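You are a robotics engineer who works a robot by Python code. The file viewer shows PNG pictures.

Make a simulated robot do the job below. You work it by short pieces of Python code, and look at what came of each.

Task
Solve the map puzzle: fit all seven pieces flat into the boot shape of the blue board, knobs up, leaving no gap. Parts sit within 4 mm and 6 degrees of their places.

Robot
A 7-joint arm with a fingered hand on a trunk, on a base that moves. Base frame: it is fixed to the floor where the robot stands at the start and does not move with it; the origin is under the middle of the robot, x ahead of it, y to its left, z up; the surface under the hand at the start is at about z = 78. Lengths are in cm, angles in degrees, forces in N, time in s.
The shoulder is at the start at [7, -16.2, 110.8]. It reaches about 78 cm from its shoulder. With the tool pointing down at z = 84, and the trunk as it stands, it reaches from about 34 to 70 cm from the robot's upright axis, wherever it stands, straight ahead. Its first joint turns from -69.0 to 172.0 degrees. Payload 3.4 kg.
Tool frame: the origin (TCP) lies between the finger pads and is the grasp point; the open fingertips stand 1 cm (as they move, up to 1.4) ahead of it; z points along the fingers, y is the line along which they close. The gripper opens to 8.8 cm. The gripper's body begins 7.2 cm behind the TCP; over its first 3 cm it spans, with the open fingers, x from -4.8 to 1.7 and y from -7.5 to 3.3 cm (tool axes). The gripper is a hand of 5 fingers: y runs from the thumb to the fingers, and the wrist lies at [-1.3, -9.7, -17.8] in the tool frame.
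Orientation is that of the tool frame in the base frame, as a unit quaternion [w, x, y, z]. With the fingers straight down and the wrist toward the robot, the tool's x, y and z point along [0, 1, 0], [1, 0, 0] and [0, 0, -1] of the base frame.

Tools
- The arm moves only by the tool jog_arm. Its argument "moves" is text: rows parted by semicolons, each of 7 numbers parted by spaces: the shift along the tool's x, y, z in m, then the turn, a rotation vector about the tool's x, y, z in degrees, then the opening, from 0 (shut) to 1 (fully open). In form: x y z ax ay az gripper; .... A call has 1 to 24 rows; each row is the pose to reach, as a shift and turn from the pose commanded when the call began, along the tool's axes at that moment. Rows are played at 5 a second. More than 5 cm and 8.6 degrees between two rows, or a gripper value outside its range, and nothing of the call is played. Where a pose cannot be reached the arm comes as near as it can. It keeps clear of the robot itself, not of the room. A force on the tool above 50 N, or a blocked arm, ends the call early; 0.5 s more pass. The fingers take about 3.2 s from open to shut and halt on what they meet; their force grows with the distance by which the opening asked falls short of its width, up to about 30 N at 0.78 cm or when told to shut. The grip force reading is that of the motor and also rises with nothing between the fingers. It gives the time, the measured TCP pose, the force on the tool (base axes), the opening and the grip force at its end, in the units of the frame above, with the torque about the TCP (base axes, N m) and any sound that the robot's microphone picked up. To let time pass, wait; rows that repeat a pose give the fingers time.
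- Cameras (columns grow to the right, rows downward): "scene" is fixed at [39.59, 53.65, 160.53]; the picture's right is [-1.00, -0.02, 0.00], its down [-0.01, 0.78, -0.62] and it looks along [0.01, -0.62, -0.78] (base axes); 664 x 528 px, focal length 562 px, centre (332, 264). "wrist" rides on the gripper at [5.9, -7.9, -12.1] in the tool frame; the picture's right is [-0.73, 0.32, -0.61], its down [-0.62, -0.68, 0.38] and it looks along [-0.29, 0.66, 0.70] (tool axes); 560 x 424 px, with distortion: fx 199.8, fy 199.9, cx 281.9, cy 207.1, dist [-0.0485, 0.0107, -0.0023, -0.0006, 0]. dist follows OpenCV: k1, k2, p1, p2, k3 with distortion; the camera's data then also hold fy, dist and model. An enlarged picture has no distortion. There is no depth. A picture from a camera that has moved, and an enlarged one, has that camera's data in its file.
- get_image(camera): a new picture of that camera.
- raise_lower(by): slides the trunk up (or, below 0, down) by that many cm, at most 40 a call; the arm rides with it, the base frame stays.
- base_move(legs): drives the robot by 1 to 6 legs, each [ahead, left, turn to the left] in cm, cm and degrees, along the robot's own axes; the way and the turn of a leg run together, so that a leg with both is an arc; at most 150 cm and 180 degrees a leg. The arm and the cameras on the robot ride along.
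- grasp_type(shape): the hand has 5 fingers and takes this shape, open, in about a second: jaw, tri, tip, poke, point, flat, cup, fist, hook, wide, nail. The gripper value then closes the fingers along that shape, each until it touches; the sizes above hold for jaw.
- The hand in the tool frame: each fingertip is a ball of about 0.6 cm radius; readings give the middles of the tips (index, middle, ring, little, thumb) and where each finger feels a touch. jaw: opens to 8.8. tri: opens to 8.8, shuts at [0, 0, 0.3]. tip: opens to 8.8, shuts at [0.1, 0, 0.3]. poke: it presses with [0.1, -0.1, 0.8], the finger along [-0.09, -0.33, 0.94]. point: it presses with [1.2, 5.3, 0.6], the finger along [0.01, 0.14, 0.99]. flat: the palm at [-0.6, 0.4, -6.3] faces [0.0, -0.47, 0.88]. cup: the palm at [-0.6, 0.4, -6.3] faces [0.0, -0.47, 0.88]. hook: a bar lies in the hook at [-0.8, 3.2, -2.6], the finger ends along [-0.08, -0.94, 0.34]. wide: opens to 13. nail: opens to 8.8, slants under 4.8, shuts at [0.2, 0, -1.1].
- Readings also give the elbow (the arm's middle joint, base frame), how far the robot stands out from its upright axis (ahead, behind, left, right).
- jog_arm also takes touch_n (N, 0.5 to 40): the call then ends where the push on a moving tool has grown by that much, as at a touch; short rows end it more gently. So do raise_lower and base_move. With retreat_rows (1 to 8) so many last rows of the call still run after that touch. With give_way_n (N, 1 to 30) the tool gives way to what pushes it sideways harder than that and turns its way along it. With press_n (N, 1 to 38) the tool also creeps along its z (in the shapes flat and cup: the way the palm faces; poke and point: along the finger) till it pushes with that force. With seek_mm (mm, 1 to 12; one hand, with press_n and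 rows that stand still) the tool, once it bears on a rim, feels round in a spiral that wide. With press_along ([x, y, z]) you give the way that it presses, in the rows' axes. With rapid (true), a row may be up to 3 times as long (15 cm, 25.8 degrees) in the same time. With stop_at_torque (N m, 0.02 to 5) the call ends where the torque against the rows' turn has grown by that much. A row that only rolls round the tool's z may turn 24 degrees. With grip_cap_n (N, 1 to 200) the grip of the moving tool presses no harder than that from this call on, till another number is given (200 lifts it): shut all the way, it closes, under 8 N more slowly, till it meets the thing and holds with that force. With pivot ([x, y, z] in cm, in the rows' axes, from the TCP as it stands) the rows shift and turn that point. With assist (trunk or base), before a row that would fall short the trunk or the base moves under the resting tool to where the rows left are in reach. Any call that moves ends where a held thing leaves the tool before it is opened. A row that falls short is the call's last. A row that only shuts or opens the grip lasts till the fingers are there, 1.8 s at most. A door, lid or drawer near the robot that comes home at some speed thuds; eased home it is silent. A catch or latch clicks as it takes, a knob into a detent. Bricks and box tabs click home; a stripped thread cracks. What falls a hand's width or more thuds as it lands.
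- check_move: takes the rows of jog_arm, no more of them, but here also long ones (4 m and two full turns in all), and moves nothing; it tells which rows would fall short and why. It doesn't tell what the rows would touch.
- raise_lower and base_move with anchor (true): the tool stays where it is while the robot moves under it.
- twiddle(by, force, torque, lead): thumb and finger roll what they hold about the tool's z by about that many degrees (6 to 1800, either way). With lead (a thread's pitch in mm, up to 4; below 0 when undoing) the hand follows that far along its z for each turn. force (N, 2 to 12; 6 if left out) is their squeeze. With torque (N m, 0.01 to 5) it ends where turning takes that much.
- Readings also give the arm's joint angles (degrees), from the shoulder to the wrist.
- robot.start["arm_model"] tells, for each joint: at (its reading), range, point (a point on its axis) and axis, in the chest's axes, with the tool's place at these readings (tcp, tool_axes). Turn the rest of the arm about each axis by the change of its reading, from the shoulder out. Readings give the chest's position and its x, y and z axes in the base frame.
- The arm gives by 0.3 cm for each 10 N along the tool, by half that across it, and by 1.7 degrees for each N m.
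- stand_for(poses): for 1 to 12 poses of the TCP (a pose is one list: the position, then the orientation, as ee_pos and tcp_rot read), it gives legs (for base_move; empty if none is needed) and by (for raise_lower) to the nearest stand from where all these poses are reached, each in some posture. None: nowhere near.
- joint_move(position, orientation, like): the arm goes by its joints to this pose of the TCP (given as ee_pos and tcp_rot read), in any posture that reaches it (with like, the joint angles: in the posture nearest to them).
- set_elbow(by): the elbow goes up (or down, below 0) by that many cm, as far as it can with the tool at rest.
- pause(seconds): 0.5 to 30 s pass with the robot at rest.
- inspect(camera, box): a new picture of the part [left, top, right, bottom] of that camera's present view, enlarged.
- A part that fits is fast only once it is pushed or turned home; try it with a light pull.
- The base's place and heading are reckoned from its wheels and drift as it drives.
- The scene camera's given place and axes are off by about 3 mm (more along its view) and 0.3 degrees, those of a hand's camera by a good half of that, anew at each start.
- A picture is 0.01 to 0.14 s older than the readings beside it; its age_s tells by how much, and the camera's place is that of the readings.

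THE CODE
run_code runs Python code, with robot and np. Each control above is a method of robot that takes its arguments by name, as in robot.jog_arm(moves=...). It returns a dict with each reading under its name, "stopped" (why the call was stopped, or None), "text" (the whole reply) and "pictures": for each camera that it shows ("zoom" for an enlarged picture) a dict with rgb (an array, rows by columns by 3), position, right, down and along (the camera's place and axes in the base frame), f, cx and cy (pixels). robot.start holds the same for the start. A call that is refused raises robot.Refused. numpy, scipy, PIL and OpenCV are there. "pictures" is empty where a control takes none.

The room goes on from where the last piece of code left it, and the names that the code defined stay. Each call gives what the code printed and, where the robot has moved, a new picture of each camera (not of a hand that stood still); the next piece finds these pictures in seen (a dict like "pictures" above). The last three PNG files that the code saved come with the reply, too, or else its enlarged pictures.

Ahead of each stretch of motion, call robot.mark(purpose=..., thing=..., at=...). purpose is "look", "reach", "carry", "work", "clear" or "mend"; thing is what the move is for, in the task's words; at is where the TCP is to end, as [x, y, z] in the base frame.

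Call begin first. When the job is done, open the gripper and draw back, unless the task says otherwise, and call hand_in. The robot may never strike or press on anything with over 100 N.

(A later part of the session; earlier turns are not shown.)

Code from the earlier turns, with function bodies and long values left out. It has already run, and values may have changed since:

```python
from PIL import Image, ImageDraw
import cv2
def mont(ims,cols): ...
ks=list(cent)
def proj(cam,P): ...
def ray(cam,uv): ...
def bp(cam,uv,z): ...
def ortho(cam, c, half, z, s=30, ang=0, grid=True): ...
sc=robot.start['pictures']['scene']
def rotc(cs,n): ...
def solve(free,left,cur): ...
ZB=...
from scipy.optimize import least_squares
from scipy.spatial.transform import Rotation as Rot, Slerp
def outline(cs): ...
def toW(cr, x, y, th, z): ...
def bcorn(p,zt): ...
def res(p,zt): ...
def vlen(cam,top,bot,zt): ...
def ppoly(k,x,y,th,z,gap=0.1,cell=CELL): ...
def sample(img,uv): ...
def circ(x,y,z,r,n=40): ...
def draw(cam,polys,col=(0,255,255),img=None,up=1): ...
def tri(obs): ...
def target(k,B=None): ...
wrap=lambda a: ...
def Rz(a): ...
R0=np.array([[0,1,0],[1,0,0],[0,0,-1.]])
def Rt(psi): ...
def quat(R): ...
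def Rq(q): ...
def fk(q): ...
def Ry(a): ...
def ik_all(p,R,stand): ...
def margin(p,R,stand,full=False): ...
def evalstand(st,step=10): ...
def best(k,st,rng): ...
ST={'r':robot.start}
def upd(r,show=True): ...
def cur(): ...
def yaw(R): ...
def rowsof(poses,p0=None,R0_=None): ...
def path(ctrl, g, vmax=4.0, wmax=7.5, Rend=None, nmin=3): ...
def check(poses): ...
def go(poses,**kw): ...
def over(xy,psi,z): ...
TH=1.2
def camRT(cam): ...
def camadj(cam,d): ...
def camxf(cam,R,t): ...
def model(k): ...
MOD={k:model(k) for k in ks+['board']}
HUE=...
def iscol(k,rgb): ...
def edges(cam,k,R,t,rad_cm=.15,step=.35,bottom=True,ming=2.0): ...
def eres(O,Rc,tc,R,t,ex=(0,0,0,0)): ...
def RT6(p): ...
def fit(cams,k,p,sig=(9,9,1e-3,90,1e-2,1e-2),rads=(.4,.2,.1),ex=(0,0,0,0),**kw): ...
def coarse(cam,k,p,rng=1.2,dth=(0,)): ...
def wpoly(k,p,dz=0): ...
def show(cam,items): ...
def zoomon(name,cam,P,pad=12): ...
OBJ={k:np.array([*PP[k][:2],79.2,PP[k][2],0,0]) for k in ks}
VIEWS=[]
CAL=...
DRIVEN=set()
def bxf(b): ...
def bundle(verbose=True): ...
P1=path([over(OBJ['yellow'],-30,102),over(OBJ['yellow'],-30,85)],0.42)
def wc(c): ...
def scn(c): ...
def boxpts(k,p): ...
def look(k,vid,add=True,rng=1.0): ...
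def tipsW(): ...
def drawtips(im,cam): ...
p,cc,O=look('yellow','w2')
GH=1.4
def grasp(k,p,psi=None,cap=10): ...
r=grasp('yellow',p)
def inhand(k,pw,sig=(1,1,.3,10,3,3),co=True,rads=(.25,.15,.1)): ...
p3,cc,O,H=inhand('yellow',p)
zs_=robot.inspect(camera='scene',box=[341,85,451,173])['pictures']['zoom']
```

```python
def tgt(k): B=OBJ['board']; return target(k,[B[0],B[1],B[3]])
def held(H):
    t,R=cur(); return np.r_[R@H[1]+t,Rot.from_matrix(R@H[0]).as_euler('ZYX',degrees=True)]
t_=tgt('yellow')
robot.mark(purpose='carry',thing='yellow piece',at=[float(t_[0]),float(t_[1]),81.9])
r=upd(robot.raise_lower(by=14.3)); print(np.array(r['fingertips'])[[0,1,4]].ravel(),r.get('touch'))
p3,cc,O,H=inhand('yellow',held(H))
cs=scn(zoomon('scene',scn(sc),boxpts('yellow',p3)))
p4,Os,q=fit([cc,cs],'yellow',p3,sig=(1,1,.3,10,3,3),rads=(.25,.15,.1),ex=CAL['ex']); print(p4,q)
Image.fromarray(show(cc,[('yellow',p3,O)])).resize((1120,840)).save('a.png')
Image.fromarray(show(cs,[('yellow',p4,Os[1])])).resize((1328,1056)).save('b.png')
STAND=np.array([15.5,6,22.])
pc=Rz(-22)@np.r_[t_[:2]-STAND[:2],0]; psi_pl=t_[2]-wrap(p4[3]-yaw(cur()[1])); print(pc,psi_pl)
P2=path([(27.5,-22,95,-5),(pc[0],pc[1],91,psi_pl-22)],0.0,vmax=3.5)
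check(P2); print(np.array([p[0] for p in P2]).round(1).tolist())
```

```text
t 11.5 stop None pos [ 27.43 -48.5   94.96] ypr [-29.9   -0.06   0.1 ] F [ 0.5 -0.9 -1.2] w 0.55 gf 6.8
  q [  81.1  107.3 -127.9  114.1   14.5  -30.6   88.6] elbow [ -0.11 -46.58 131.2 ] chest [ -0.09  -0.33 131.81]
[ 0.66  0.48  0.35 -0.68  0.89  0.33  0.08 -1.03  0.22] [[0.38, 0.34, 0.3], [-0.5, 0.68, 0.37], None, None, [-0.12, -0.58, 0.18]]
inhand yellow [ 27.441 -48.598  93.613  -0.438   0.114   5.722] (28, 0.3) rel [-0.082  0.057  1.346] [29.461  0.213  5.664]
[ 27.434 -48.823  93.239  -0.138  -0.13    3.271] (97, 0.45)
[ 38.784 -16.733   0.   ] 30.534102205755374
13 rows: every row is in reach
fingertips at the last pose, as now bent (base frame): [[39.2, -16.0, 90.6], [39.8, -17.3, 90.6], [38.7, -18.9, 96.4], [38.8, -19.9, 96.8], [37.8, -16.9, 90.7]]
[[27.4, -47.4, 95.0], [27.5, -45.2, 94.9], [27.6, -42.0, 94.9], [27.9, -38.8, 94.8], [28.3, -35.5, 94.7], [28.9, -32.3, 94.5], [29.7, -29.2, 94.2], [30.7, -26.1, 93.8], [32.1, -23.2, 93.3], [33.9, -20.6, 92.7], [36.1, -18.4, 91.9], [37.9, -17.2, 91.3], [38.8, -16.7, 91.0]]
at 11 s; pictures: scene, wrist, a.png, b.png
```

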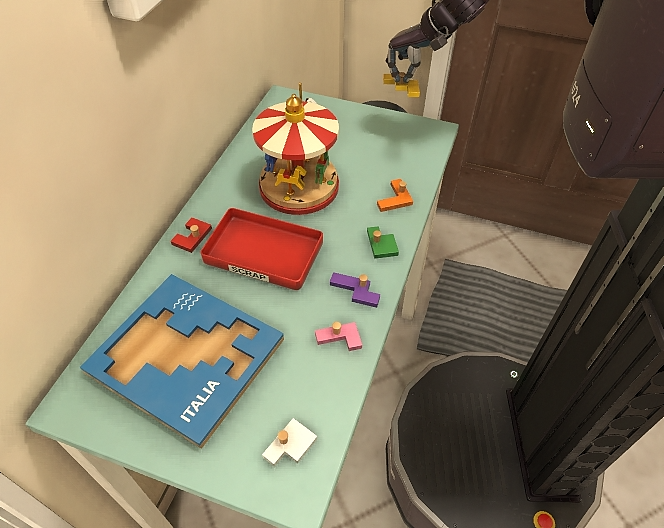

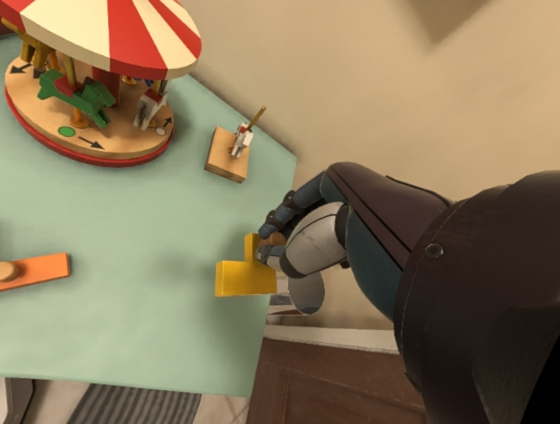

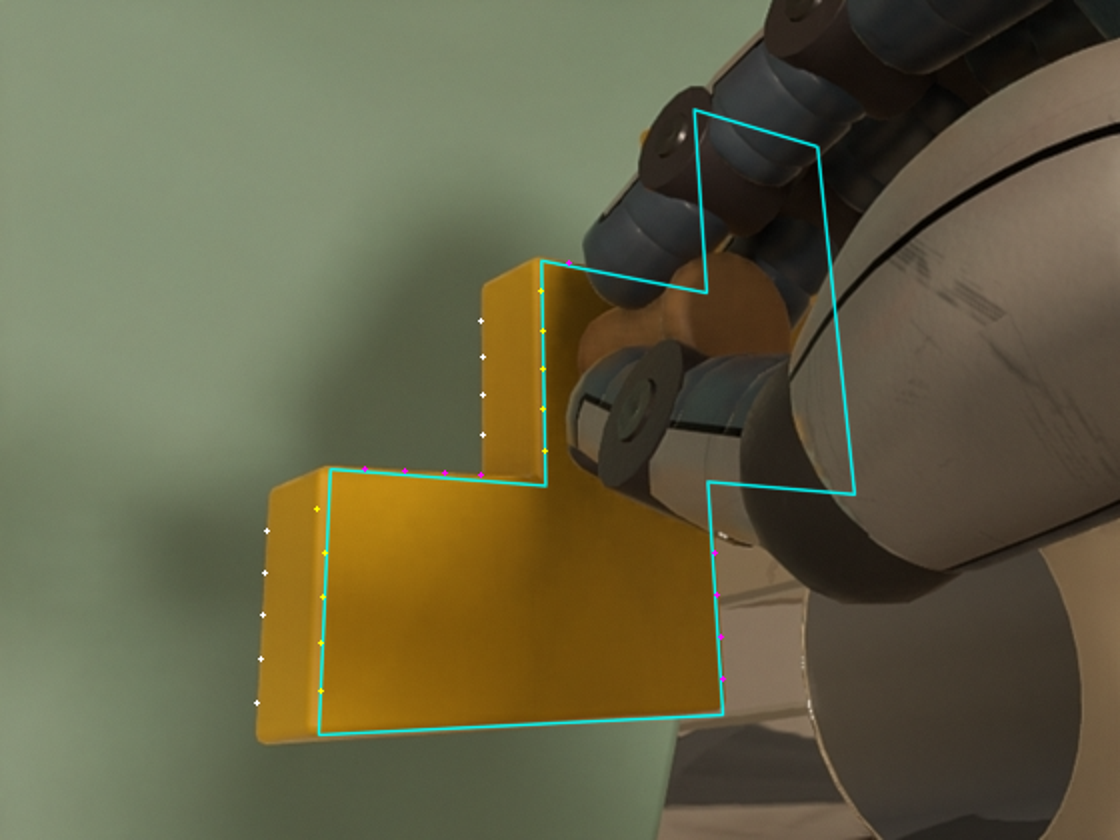

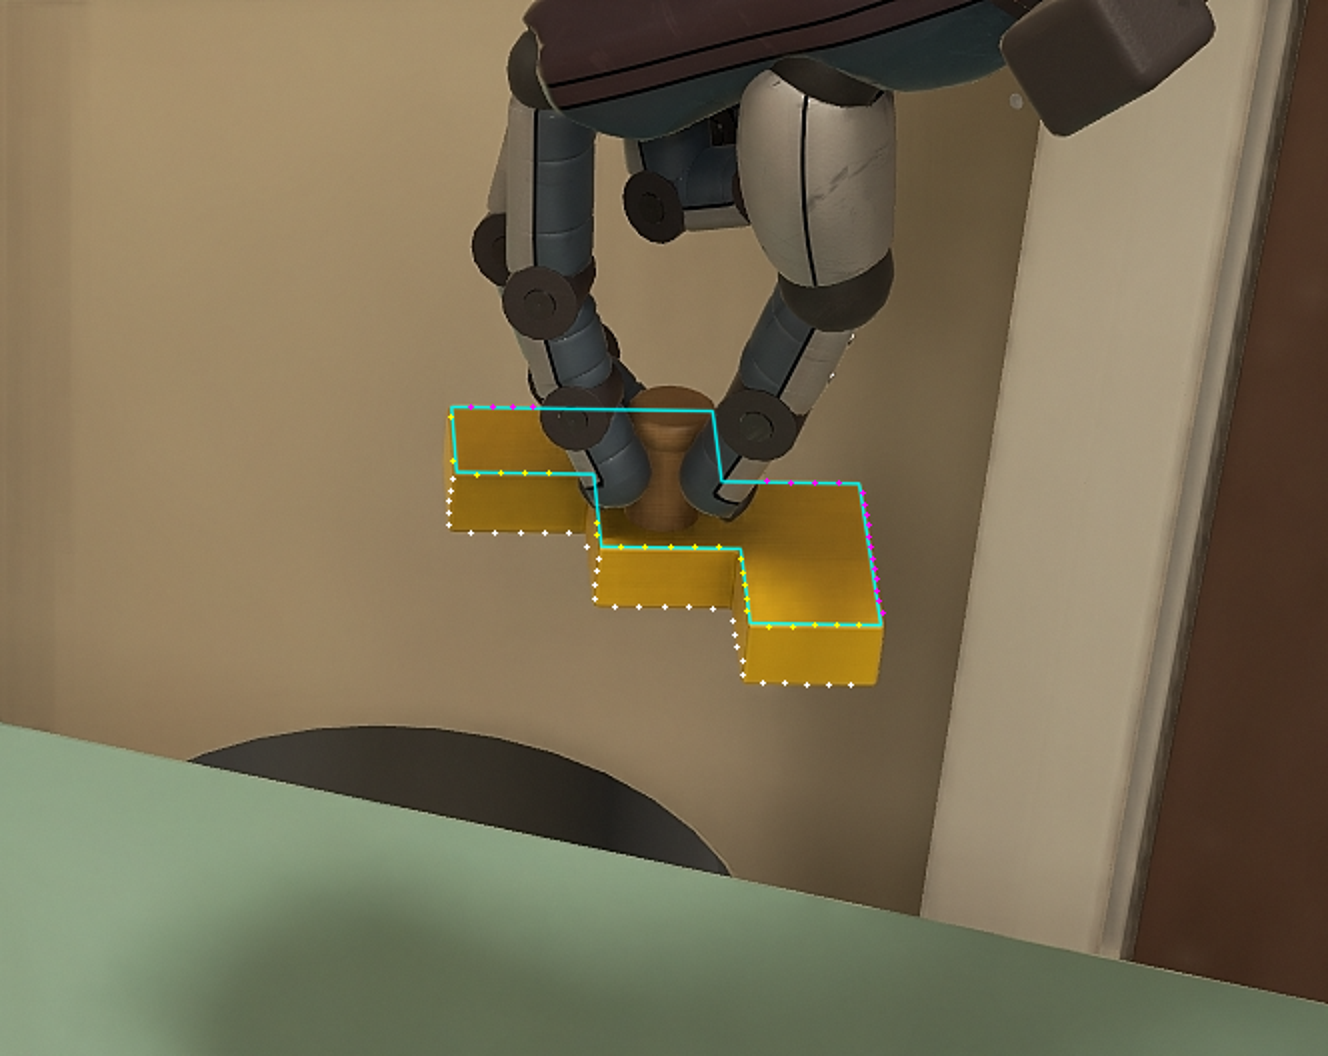

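```python
HV=[('h0','yellow',cc,cs,Os,p4)]
r=go(P2)
r=upd(robot.base_move(legs=[[16.3,2.9,22]])); print(r['robot x, y, heading'],r.get('touch')); print(r['text'][:300])
```

```text
t 15.0 stop None pos [ 38.62 -16.77  90.75] ypr [ 8.27  0.34 -0.14] F [0.  0.2 0.6] w 0.46 gf 7.2
  q [  67.3   55.9 -119.7  122.9    4.8  -57.3   97.2] elbow [ 24.37 -40.35 123.12] chest [  0.05  -0.25 132.16]
t 17.0 stop None pos [57.67  4.35 90.8 ] ypr [29.74  0.35 -0.07] F [ 0.5 -0.8 -0.1] w 0.46 gf 6.6
  q [  67.4   55.9 -119.7  122.9    4.8  -57.3   97.2] elbow [ 53.14 -22.82 123.36] chest [ 15.8    5.75 132.24]
[15.15, 5.84, 21.4] [[0.42, 0.33, 0.31], [-0.47, 0.6, 0.32], None, None, [-0.14, -0.6, 0.18]]
time: 17.0
ee_pos: [57.67, 4.35, 90.8]
tcp_rot: [-0.001, 0.502, 0.865, -0.003]
contact_force: [0.5, -0.8, -0.1]
moment: [-0.01, 0.02, 0.01]
gripper_width: 0.46
grip_force: 6.6
shape: tri
fingertips: [[0.66, 0.52, 0.28], [-0.68, 0.89, 0.33], [-2.18, -0.44, -5.54], [-3.07, -0.41, -5.84], [0.02, -0.98,
at 17 s; pictures: scene, wrist
```

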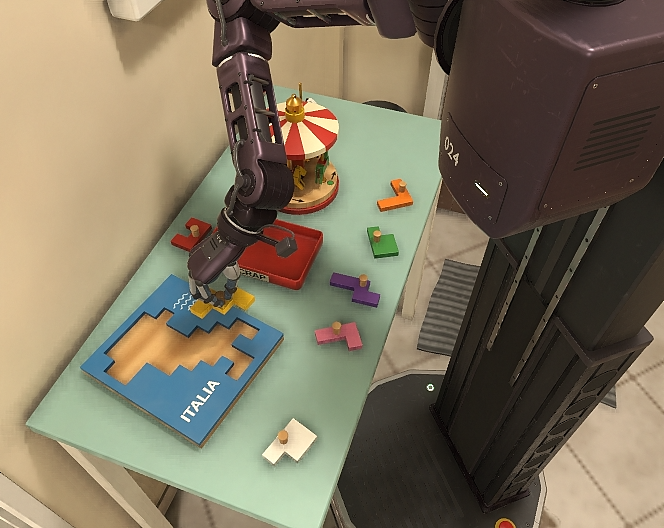

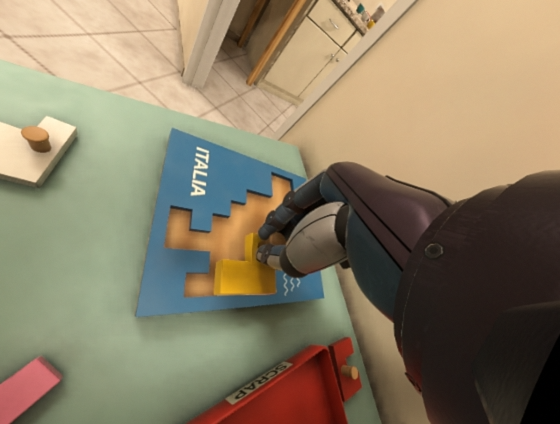

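```python
B=OBJ['board']; Rb,tb=RT6(B)
oc=np.array([bp(scn(c),np.array(uv)+.5,B[2])[0] for c,uv in [(ZB[0],(1,379)),(ZB[2],(281,48)),(ZB[1],(1316-664,174)),(ZB[3],(1084-664,992-528))]])
lc=(oc-tb)@Rb; print(lc)
x1,x0_=lc[:2,0].mean(),lc[2:,0].mean(); y1,y0_=lc[[0,3],1].mean(),lc[[1,2],1].mean(); print(x1,x0_,y1,y0_)
OUT=np.array([[x1,y1,0],[x1,y0_,0],[x0_,y0_,0],[x0_,y1,0]])
w3=seen['wrist']
HANDPOLY=np.array([(252,240),(256,228),(264,208),(286,186),(322,162),(345,156),(400,170),(460,185),(559,160),(559,423),(420,423),(390,325),(345,270),(300,285),(275,278),(250,262)],np.float32)
def nohand(cam,O,extra=()):
    if not len(O): return O
    c0=dict(w3,position=np.zeros(3),right=np.array([1.,0,0]),down=np.array([0,1.,0]),along=np.array([0,0,1.]))
    uv=proj(c0,O[:,6:9]); ok=np.array([cv2.pointPolygonTest(HANDPOLY,(float(a),float(b)),True)<-3 for a,b in uv])
    return O[ok]
_edges=edges; OCC=[]
def edges(cam,k,R,t,**kw):
    O=_edges(cam,k,R,t,**kw)
    if k=='board' and cam['rgb'].shape[1]==560: O=nohand(cam,O)
    if len(O) and any(kk!=k for kk,_ in OCC):
        m=np.zeros(cam['rgb'].shape[:2],np.uint8)
        for kk,pp in OCC:
            if kk==k: continue
            if kk=='hand':
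                if cam['rgb'].shape[1]!=560 and k=='board': cv2.fillConvexPoly(m,cv2.convexHull(proj(cam,pp).astype(np.int32)),1)
                continue
            if pp[2]<t[2]+.2: continue
            for dz in np.linspace(0,max(-TH,t[2]-pp[2]),6): cv2.fillPoly(m,[proj(cam,wpoly(kk,pp,dz)).astype(np.int32)],1)
            cv2.fillConvexPoly(m,cv2.convexHull(proj(cam,np.r_[circ(*pp[:3],.75),circ(*pp[:2],pp[2]+2.1,.8)]).astype(np.int32)),1)
        m=cv2.dilate(m,np.ones((7,7),np.uint8)); O=O[m[O[:,10].astype(int),O[:,9].astype(int)]==0]
    return O
def handpts():
    t,R=cur(); return np.array([[x,y,z] for x in(-2,1.8) for y,z in((-2.4,1),(2.4,1))]+[[x,y,z] for x in(-5,2.5) for y,z in((-5,-5),(4,-5),(4,-8),(-14,-16),(-6,-22))])@R.T+t
def both(k,H,sig=(1,1,.3,10,3,3)):
    p3,cc,O,H=inhand(k,held(H),sig=sig)
    cs=scn(zoomon('scene',scn(sc),boxpts(k,p3)))
    p4,Os,q=fit([cs],k,coarse(cs,k,p3,1.2),sig=(9,9,.05,10,3,3),rads=(.2,.15,.1),ex=CAL['ex']); print('scene ',p4,q)
    return p3,p4,cc,cs,O,Os[0],H
p3,p4,cc,cs,O,O2,H=both('yellow',H)
HV.append(('w3','yellow',cc,cs,[O,O2],p3))
OCC=[('yellow',p3)]
DRIVEN.add('w3'); ims=[show(cc,[('yellow',p3,O)])]
for k in('board','white','pink','red'):
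    p,c_,O_=look(k,'w3',rng=1.3); ims.append(show(c_,[(k,p,O_)]))
Image.fromarray(mont(ims,3)).save('a.png')
Image.fromarray(show(cs,[('yellow',p4,O2)])).resize((1328,1056)).save('b.png')
```

```text
[[  2.54    2.572   0.   ]
 [  2.566 -19.394   0.   ]
 [-21.765 -19.416   0.   ]
 [-21.836   2.476   0.   ]]
2.5529550600800848 -21.800403924432807 2.5240536614420686 -19.405057361400416
inhand yellow [57.802  4.342 89.392 56.769  0.645  3.366] (28, 0.57) rel [-0.07   0.12   1.407] [27.026  0.296  3.27 ]
scene  [57.657  4.678 89.389 56.932 -0.538  4.699] (75, 0.38)
w3 board [ 77.609  10.095  80.217 -29.978  -0.041   0.038] [ 0.237 -0.292  0.036 -0.273 -0.041  0.038] (116, 0.07)
w3 white [ 47.5    22.327  79.071 -36.47   -0.002  -0.   ] [-0.02   0.083  0.002 -0.134 -0.002 -0.   ] (29, 0.2)
w3 pink [40.21   3.064 79.123 14.546 -0.009 -0.001] [ 0.229 -0.118  0.054 -0.163 -0.009 -0.001] (21, 0.15)
w3 red [ 67.677 -18.499  79.084 -24.92   -0.004   0.01 ] [ 0.12  -0.214  0.015 -0.214 -0.004  0.01 ] (69, 0.09)
at 17 s; pictures: a.png, b.png
```

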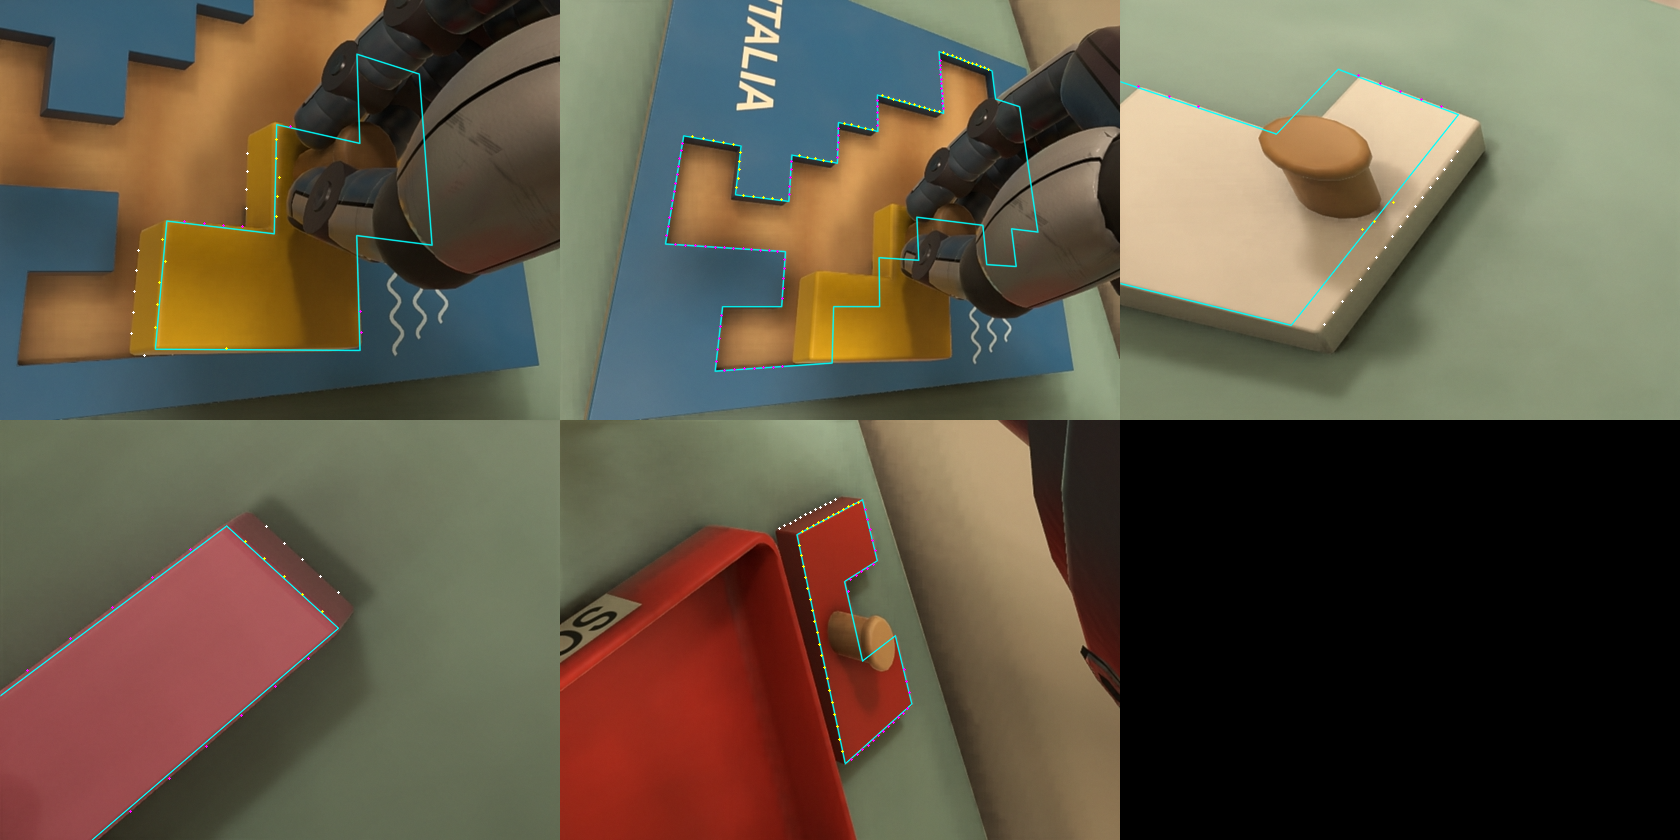

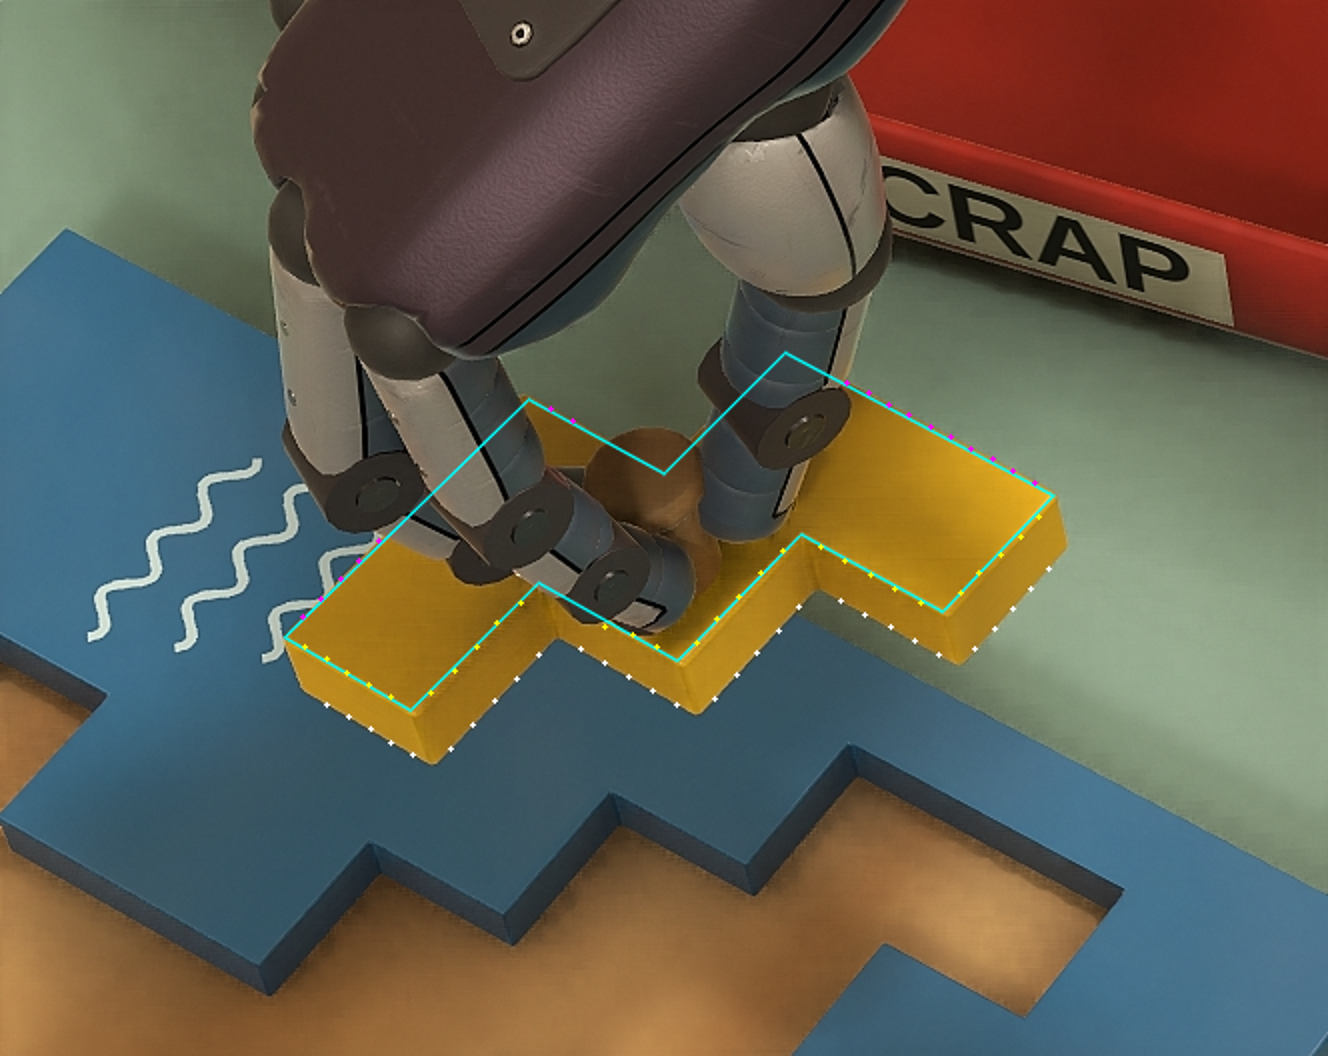

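```python
def iscol(k,rgb):
    rgb=np.asarray(rgb,np.float32); hsv=cv2.cvtColor(rgb.reshape(-1,1,3)/255,cv2.COLOR_RGB2HSV).reshape(rgb.shape)
    h0,h1,s0=HUE[k]; ok=((hsv[...,0]-h0)%360<=h1-h0)&(hsv[...,1]>=s0)&(hsv[...,2]>.1)
    if k=='white': ok&=(hsv[...,1]<.40)&(hsv[...,2]>.3)
    return ok
HUE['white']=(10,62,0); HUE['yellow']=(35,56,.74)
def eres(O,Rc,tc,R,t,ex=(0,0,0,0),s=1.):
    # ex: side offset, edge radius, crease bias, bottom z offset
    ty=O[:,11]; r_=ex[1]
    off=O[:,13:16]*(ex[0]-r_+(ty==1)*(.707*r_+ex[2]))[:,None]
    off[:,2]+=np.where(ty==2,ex[3]+r_,np.where(ty==1,-.293*r_,-r_))
    A=((O[:,:3]*s+off)@R.T+t-tc)@Rc; B=((O[:,3:6]*s+off)@R.T+t-tc)@Rc
    d=O[:,6:9]; n=np.cross(B-A,d); n/=np.linalg.norm(n,axis=1)[:,None]
    n*=np.sign((n*(O[:,13:16]@R.T@Rc)).sum(1))[:,None]
    dist=-(n*A).sum(1)-r_*(ty!=1)
    return dist/np.linalg.norm((A+B)/2,axis=1)*O[:,12]
CAL['ex']=np.array([.04,.06,0,0.]); CAL['exb']=np.array([0,0,-.03,0]); CAL['s']=1.
i=[i for i,v in enumerate(VIEWS) if v[1]=='w3' and v[3]=='white'][0]; c=VIEWS[i][2]
p,Os,q=fit([wc(c)],'white',OBJ['white']+[.3,-.15,0,0,0,0],sig=(9,9,.15,90,.2,.2),rads=(.25,.15,.1),ex=CAL['ex']); print(p-OBJ['white'],q)
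VIEWS[i]=('wrist','w3',c,'white',Os[0]); Image.fromarray(show(wc(c),[('white',p,Os[0])])).save('a.png')
def unadj(c,d):
    R2,t2=camRT(c); R=R2@Rot.from_rotvec(np.radians(d[3:6])).as_matrix().T; o=dict(c); o['position']=t2-R@d[:3]; o['right'],o['down'],o['along']=R.T; return o
FREE={}
def addheld(vid,k,cc,cs,Os,p):
    FREE[k+':'+vid]=p.copy(); VIEWS.append(('wrist',vid,unadj(cc,CAL['wrist']),k+':'+vid,Os[0])); VIEWS.append(('scene','s',sc,k+':'+vid,Os[1]))
for h in HV: addheld(*h)
def bundle(verbose=True,ss_=.01):
    vids=list(dict.fromkeys(v[1] for v in VIEWS if v[0]=='wrist')); names=ks+['board']; fr=list(FREE); nv=6*len(vids)
    x0=np.r_[CAL['scene'],CAL['wrist'],CAL['zt'],CAL['ex'],CAL['exb'][[0,2]],CAL['bh'],CAL['base'],np.concatenate([OBJ[k][[0,1,3]] for k in names]),np.concatenate([CAL['v'].get(v,np.zeros(6)) for v in vids]),np.concatenate([FREE[k] for k in fr]),CAL['s']]
    pose={}
    for v in vids:
        cs=[camRT(x[2]) for x in VIEWS if x[1]==v]; pose[v]=(Rot.from_matrix([c[0] for c in cs]).mean().as_matrix(),np.mean([c[1] for c in cs],0))
    pose['s']=camRT(sc)
    def un(x):
        o={k:np.array([x[23+3*i],x[24+3*i],x[12]+(x[19] if k=='board' else TH),x[25+3*i],0,0]) for i,k in enumerate(names)}
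        o.update({k:x[47+nv+6*i:53+nv+6*i] for i,k in enumerate(fr)})
        return o,{v:x[47+6*i:53+6*i] for i,v in enumerate(vids)}
    def f(x,det=False):
        o,vv=un(x); e=[]; oo={k:RT6(p) for k,p in o.items()}; cp={}
        for v,(R,t) in pose.items():
            d=x[:6] if v=='s' else x[6:12]+vv[v]
            t=t+R@d[:3]; R=R@Rot.from_rotvec(np.radians(d[3:])).as_matrix()
            if v!='s' and v not in DRIVEN: Rb,tb=bxf(x[20:23]); R=Rb@R; t=Rb@t+tb
            cp[v]=(R,t)
        for kind,v,cam,k,O in VIEWS:
            e.append(eres(O,*cp[v],*oo[k],[x[17],0,x[18],0] if k=='board' else x[13:17],x[-1]))
        if det: return e
        e=np.concatenate(e); e=np.sign(e)*.5*np.sqrt(np.log1p((e/.5)**2))
        ss=np.array([.3,.3,.5,.3,.3,.3])*1.5
        return np.r_[e*1.6,x[:6]/ss,x[6:12]/[.17,.17,.25,.17,.17,.17],(x[12]-78)/.4,(x[13:19]-[0,.06,0,0,0,0])/.05,(x[19]-2)/.2,x[20:23],x[47:47+nv]/np.tile([.08]*3+[.08]*3,len(vids)),(x[-1]-1)/ss_]
    xs=np.full(len(x0),.1); xs[-1]=.002
    s=least_squares(f,x0,x_scale=xs,max_nfev=30); x=s.x; o,vv=un(x); OBJ.update({k:o[k] for k in names}); FREE.update({k:o[k] for k in fr})
    CAL.update(scene=x[:6],wrist=x[6:12],zt=x[12],ex=x[13:17],exb=np.r_[x[17],0,x[18],0],bh=x[19],base=x[20:23],v=vv,s=x[-1])
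    if verbose:
        print({k:np.round(v,4).tolist() for k,v in CAL.items() if k!='v'},'rms',np.sqrt(np.mean(s.fun**2)).round(3))
        print({k:OBJ[k][:4].round(2).tolist() for k in names})
        print('views',{v:vv[v].round(2).tolist() for v in vids[-4:]},{k:FREE[k].round(2).tolist() for k in fr[-2:]})
bundle()
```

```text
[ 0.306 -0.15   0.035 -0.148  0.04   0.027] (64, 0.16)
{'scene': [-0.4493, 0.4261, -0.2438, 0.3453, -0.0389, -0.1427], 'wrist': [0.069, 0.0727, -0.1256, 0.0291, 0.0389, -0.092], 'zt': 77.8561, 'ex': [0.0412, 0.0715, 0.0114, 0.0217], 'exb': [-0.0076, 0.0, -0.0149, 0.0], 'bh': 2.2855, 'base': [0.1434, -0.2825, -0.2293], 's': 1.0008} rms 0.299
{'yellow': [27.39, -48.68, 79.06, -2.2], 'orange': [26.92, -31.55, 79.06, 17.98], 'green': [32.6, -17.71, 79.06, 10.22], 'purple': [35.44, -7.07, 79.06, -15.37], 'pink': [40.07, 3.08, 79.06, 14.56], 'white': [47.68, 22.14, 79.06, -36.47], 'red': [67.62, -18.47, 79.06, -24.86], 'board': [77.52, 10.2, 80.14, -29.86]}
views {'w0': [0.08, -0.04, -0.03, 0.04, 0.06, 0.03], 'w2': [0.04, 0.05, -0.04, -0.01, -0.01, 0.01], 'w3': [-0.01, 0.01, -0.01, -0.02, -0.01, -0.03], 'h0': [-0.03, -0.02, 0.02, 0.01, -0.0, -0.01]} {'yellow:h0': [27.37, -48.87, 93.28, -0.36, -0.29, 3.52], 'yellow:w3': [57.81, 4.41, 89.21, 57.18, -0.55, 4.01]}
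at 17 s; pictures: a.png
```

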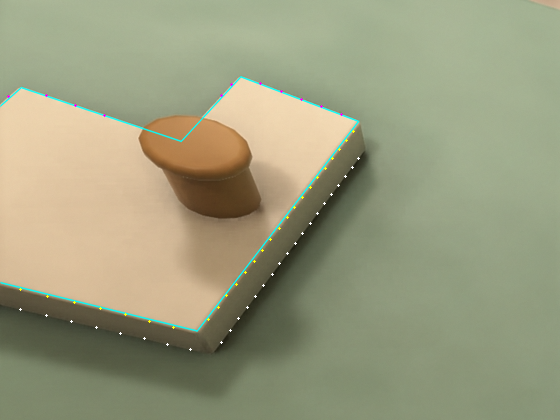

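```python
def relH(p):
    t,R=cur(); Rp,tp=RT6(p); return (R.T@Rp,R.T@(tp-t))
def tcp_for(p,H):
    Rp,tp=RT6(p); R=Rp@H[0].T; return tp-R@H[1],R
DEPTH=.85
def goal(k,h):  # h: piece bottom above the board top
    t=tgt(k); return np.array([t[0],t[1],OBJ['board'][2]+TH+h,t[2],0,0])
PLACED={}
def inB(d): return Rz(-OBJ['board'][3])@d
def measure(k,H,sig=(1,1,.5,10,5,5),co=True,pic=True,p0=None):
    global OCC
    pw=held(H) if p0 is None else p0
    OCC=[(k,pw),('hand',handpts())]+[(a,b) for a,b in PLACED.items() if a!=k]
    wfull=wc(ST['r']['pictures']['wrist'] if 'wrist' in ST['r']['pictures'] else robot.get_image(camera='wrist')['pictures']['wrist'])
    B=OBJ['board']; Rb,tb=RT6(B)
    cw=wc(zoomon('wrist',wfull,boxpts(k,pw),pad=16))
    V=wpoly('board',B); uv=proj(wfull,V); V=V[(uv[:,0]>60)&(uv[:,0]<380)&(uv[:,1]>60)&(uv[:,1]<420)]
    cw2=wc(zoomon('wrist',wfull,np.r_[V,boxpts(k,pw)],pad=8))
    pb,Ob,qb=fit([cw,cw2],'board',B,sig=(.5,.5,.2,.3,.15,.15),rads=(.3,.15,.1),ex=CAL['exb'])
    R1,t1=RT6(pb); X=(Rb@R1.T,tb-Rb@R1.T@t1); cwb=camxf(cw,*X)
    cs=scn(zoomon('scene',scn(sc),boxpts(k,pw))); cs2=scn(zoomon('scene',scn(sc),wpoly('board',B),pad=6))
    ps,Osb,qs=fit([cs,cs2],'board',B,sig=(9,9,.001,9,.001,.001),rads=(.2,.1),ex=CAL['exb'])
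    R1,t1=RT6(ps); csb=camxf(cs,Rb@R1.T,tb-Rb@R1.T@t1)
    print('board w',pb-B,qb,'s',(ps-B)[[0,1,3]],qs)
    Rp,tp=RT6(pw); p=np.r_[X[0]@tp+X[1],Rot.from_matrix(X[0]@Rp).as_euler('ZYX',degrees=True)] if p0 is None else p0
    p,Os,q=fit([cwb,csb],k,p,sig=sig,rads=(.3,.2,.12,.08) if co else (.12,.08),ex=CAL['ex'])
    g=goal(k,0); d=inB(p[:3]-g[:3])
    print(k,'err in board axes',d,'yaw %.2f tilt %.2f %.2f'%(wrap(p[3]-g[3]),p[4],p[5]),q,[len(o) for o in Os])
    Rp,tp=RT6(p); pr=np.r_[X[0].T@(tp-X[1]),Rot.from_matrix(X[0].T@Rp).as_euler('ZYX',degrees=True)]
    H=relH(pr); print('  rel',H[1],Rot.from_matrix(R0@H[0]).as_euler('ZYX',degrees=True))
    if pic:
        a=show(cwb,[(k,p,Os[0]),('board',B,Ob[0])]); b=show(csb,[(k,p,Os[1]),('board',B,Osb[0])])
        Image.fromarray(np.concatenate([cv2.resize(a,(1056,792),interpolation=cv2.INTER_CUBIC),cv2.resize(b,(996,792),interpolation=cv2.INTER_CUBIC)],1)).save('m.png')
    ST['m']=dict(p=p,X=X,H=H,cw=cwb,cs=csb,Os=Os,ps=ps,pb=pb,raw=(cw,cw2,Ob))
    return p,H
H=relH(FREE['yellow:w3'])
t,R=tcp_for(goal('yellow',.6),H)
P=path([(*t[:2],t[2]+3,yaw(R)),(*t,yaw(R))],0.0,vmax=2.2,Rend=R); P+=[P[-1]]
r=go(P); print(t,np.array(r['fingertips'])[[0,1,4]].ravel(),r.get('touch'))
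p,H=measure('yellow',H)
```

```text
t 18.7 stop None pos [57.61  4.98 83.48] ypr [32.64 -0.8  -3.61] F [0.5 0.2 0.5] w 0.46 gf 7.1
  q [  57.3   47.6 -119.7  108.8   -5.6  -54.8  101.5] elbow [ 53.04 -19.88 118.97] chest [ 15.6    5.72 132.21]
[57.631  4.882 83.519] [ 0.66  0.52  0.28 -0.68  0.89  0.33  0.02 -0.98  0.2 ] [[0.41, 0.33, 0.25], [-0.56, 0.64, 0.31], None, None, [-0.13, -0.67, 0.25]]
board w [-0.164  0.043  0.079 -0.037 -0.06   0.05 ] (134, 0.13) s [-0.016  0.001  0.001] (266, 0.1)
yellow err in board axes [-0.116  0.064  0.681] yaw 0.60 tilt 1.28 -1.72 (91, 0.38) [32, 59]
  rel [0.139 0.025 1.4  ] [28.131  0.231  1.779]
at 19 s; pictures: scene, wrist
```

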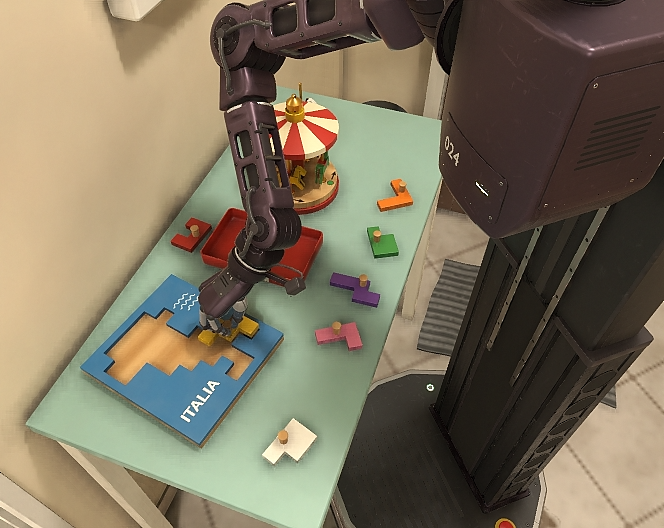

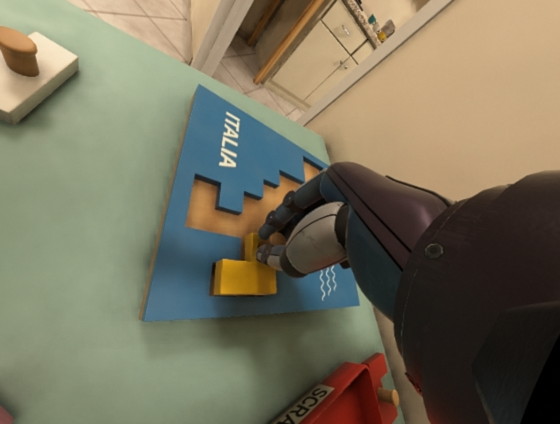

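```python
def showm(k):
    m=ST['m']; B=OBJ['board']
    a=show(m['cw'],[(k,m['p'],m['Os'][0]),('board',B,None)]); b=show(m['cs'],[(k,m['p'],m['Os'][1]),('board',B,None)])
    Image.fromarray(cv2.resize(a,(1120,840),interpolation=cv2.INTER_CUBIC)).save('a.png'); Image.fromarray(cv2.resize(b,(996,792),interpolation=cv2.INTER_CUBIC)).save('b.png')
showm('yellow')
m=ST['m']; g=goal('yellow',0)
for cams,sig in (([m['cw']],(1,1,.5,10,5,5)),([m['cs']],(1,1,.01,10,5,5))):
    p_,Os,q=fit(cams,'yellow',m['p'],sig=sig,rads=(.12,.08),ex=CAL['ex']); print(inB(p_[:3]-g[:3]),p_[3:]-g[3:],q)
```

```text
[-0.071  0.103  0.591] [ 0.823  1.258 -2.573] (32, 0.36)
[-0.11   0.064  0.681] [ 0.63   1.296 -1.67 ] (59, 0.35)
at 19 s; pictures: a.png, b.png
```

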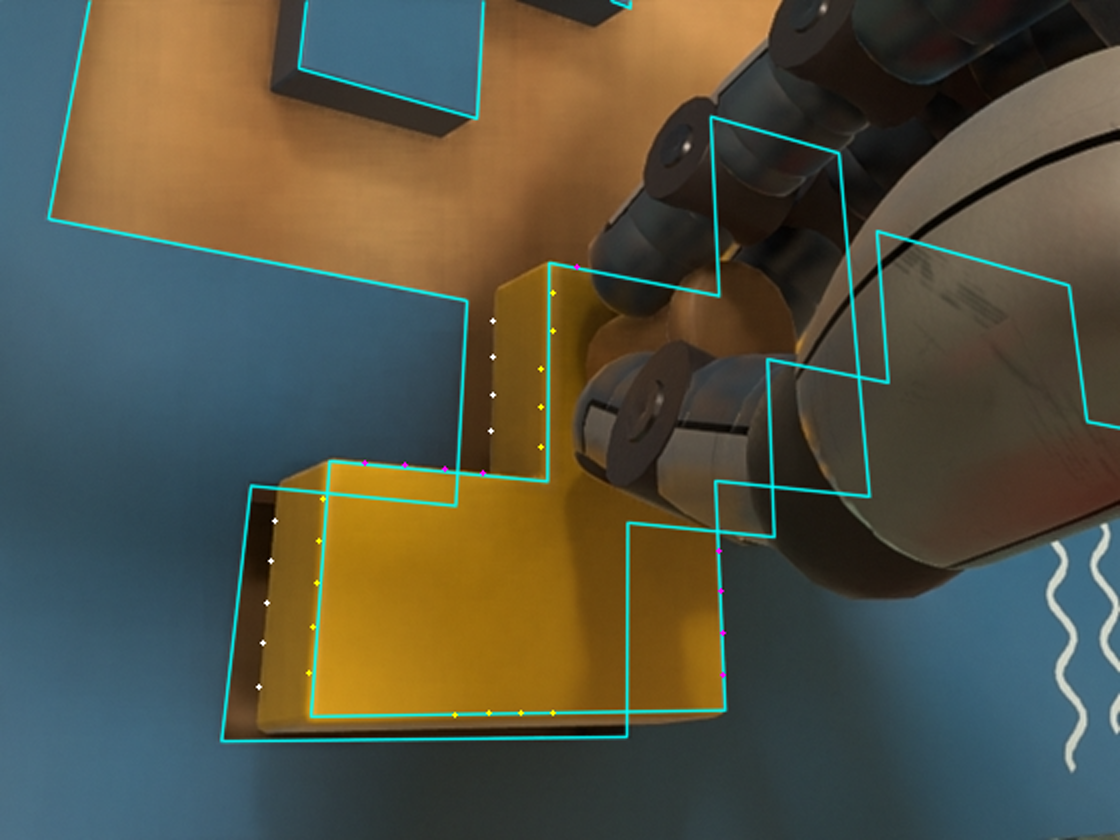

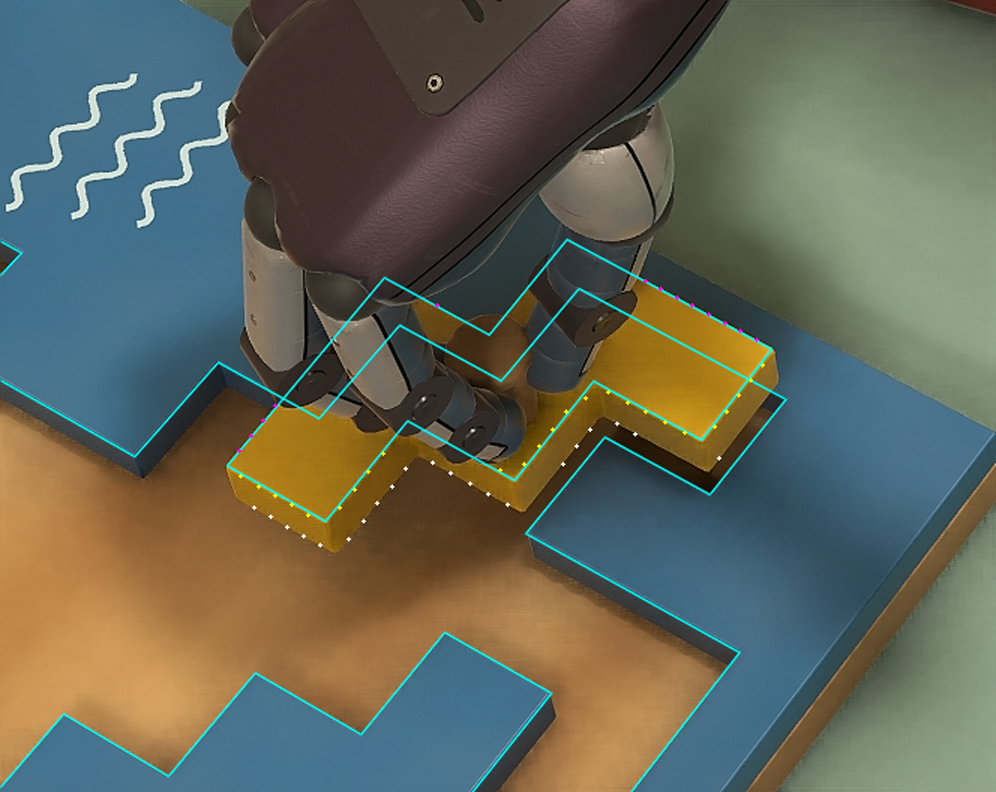

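```python
def _edges(cam,k,R,t,rad_cm=.15,step=.25,bottom=True,ming=1.5):
    V,E=MOD[k]; H,Wd=cam['rgb'].shape[:2]; out=[]
    img=cv2.GaussianBlur(cam['rgb'].astype(np.float32),(0,0),.6)
    co=R.T@(cam['position']-t); poly=V[:,:2].astype(np.float32); Rc,_=camRT(cam); brd=k=='board'
    for A,B,nn in E:
        front=(co-A)@nn>0
        for dz in ([0,-TH] if front and bottom and not brd else [0]):
            A_=A+[0,0,dz];B_=B+[0,0,dz]; L=np.linalg.norm(B-A); d=(B-A)/L
            crease=front and not dz
            for s in np.linspace(.3,L-.3,max(2,int((L-.6)/step)+1)):
                M=A_+d*s+(0 if brd else nn*.02+np.array([0,0,.03 if dz else -.02]))
                if not brd:
                    hs=np.linspace(0,2.1,8); Q=M+(co-M)*((hs-M[2])/(co[2]-M[2]))[:,None]
                    if np.linalg.norm(Q[:,:2],axis=1).min()<.95: continue
                    if dz and any(cv2.pointPolygonTest(poly,tuple(map(float,(M+(Q[0]-M)*a+d*b)[:2])),False)>0 for a in(.3,.6,1) for b in(-.2,.2)): continue
                Wp=np.array([M,M+d*.12,M+[0,0,-(.8 if brd else TH)]])@R.T+t
                dep=(Wp[0]-cam['position'])@cam['along']
                if dep<2: continue
                u,u2,u3=proj(cam,Wp); tv=u2-u; nv=np.array([-tv[1],tv[0]])/np.linalg.norm(tv)
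                if nv@(proj(cam,Wp[0]+R@nn*.1)-u)<0: nv=-nv
                ppc=cam['f']/dep; rad=max(2.5,rad_cm*ppc)
                if front:
                    sw=abs(nv@(u3-u))
                    if crease and sw<max(5,.2*ppc): continue
                    if crease: rad=min(rad,max(2,sw*.5))
                if min(u[0],u[1],Wd-u[0],H-u[1])<rad+8: continue
                o=np.arange(-rad-7,rad+7.01,.5)
                G=(u+o[:,None,None]*nv+np.linspace(-1,1,9)[None,:,None]*tv-.5).astype(np.float32)
                pr=cv2.remap(img,G[...,0],G[...,1],cv2.INTER_LINEAR).mean(1)
                g=np.linalg.norm(np.gradient(pr,.5,axis=0),axis=1); ok=iscol(k,pr)
                c=[i for i in range(14,len(o)-14) if g[i]>=g[i-1] and g[i]>g[i+1] and g[i]>ming and ok[i-6] and ok[i-10] and ((brd or ok[i+5] and ok[i+8]) if crease else not ok[i+5] and not ok[i+9])]
                if not c: continue
                i=max(c,key=lambda i:g[i])
                j=np.arange(i-4,i+5); ww=np.maximum(g[j]-.5*g[i],0); oo=(ww*o[j]).sum()/ww.sum()
                if crease and not brd:
                    for _ in range(2):
                        j=np.abs(o-oo)<min(.09*ppc+1.5,sw*.6); ww=np.clip(g[j]-.25*g[i],0,.35*g[i]); oo=(ww*o[j]).sum()/ww.sum()
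                uv=u+oo*nv; r_=Rc.T@ray(cam,uv)[0]
                out.append(np.r_[A_,B_,r_/np.linalg.norm(r_),uv,(2 if dz else 1 if front else 0),min(cam['f'],dep*50)*(.7 if dz else (.7 if brd else .5) if front else 1),nn])
    return np.array(out).reshape(-1,16)
c_old=HV[1][2]
for cams,sig in (([m['cw'],m['cs']],(1,1,.5,10,5,5)),([m['cw']],(1,1,.5,10,5,5)),([m['cs']],(1,1,.01,10,5,5))):
    p_,Os,q=fit(cams,'yellow',m['p'],sig=sig,rads=(.12,.08,.08),ex=CAL['ex']); print(inB(p_[:3]-g[:3]),p_[3:]-g[3:],q)
    if len(cams)==2: m['p']=p_; m['Os']=Os
showm('yellow')
def reproj(c,ref):
    M=np.array([[ref['f']/c['f'],0,ref['cx']-.5-(c['cx']-.5)*ref['f']/c['f']],[0,ref['f']/c['f'],ref['cy']-.5-(c['cy']-.5)*ref['f']/c['f']]])
    return cv2.warpAffine(c['rgb'],M,ref['rgb'].shape[1::-1])
ims=[draw(m['cw'],[wpoly('yellow',m['p']),wpoly('yellow',m['p'],-TH)],img=reproj(c,m['cw'])) for c in (HV[0][2],HV[1][2],m['cw'])]
Image.fromarray(cv2.resize(mont([i[100:400,110:400] for i in ims],3),None,fx=2,fy=2,interpolation=cv2.INTER_CUBIC)).save('c.png')
```

```text
[-0.131  0.072  0.73 ] [ 0.943  0.235 -1.29 ] (148, 0.36)
[-0.106  0.087  0.693] [ 1.035 -0.054 -1.703] (59, 0.5)
[-0.128  0.079  0.73 ] [ 0.489  0.914 -0.986] (89, 0.16)
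at 19 s; pictures: a.png, b.png, c.png
```

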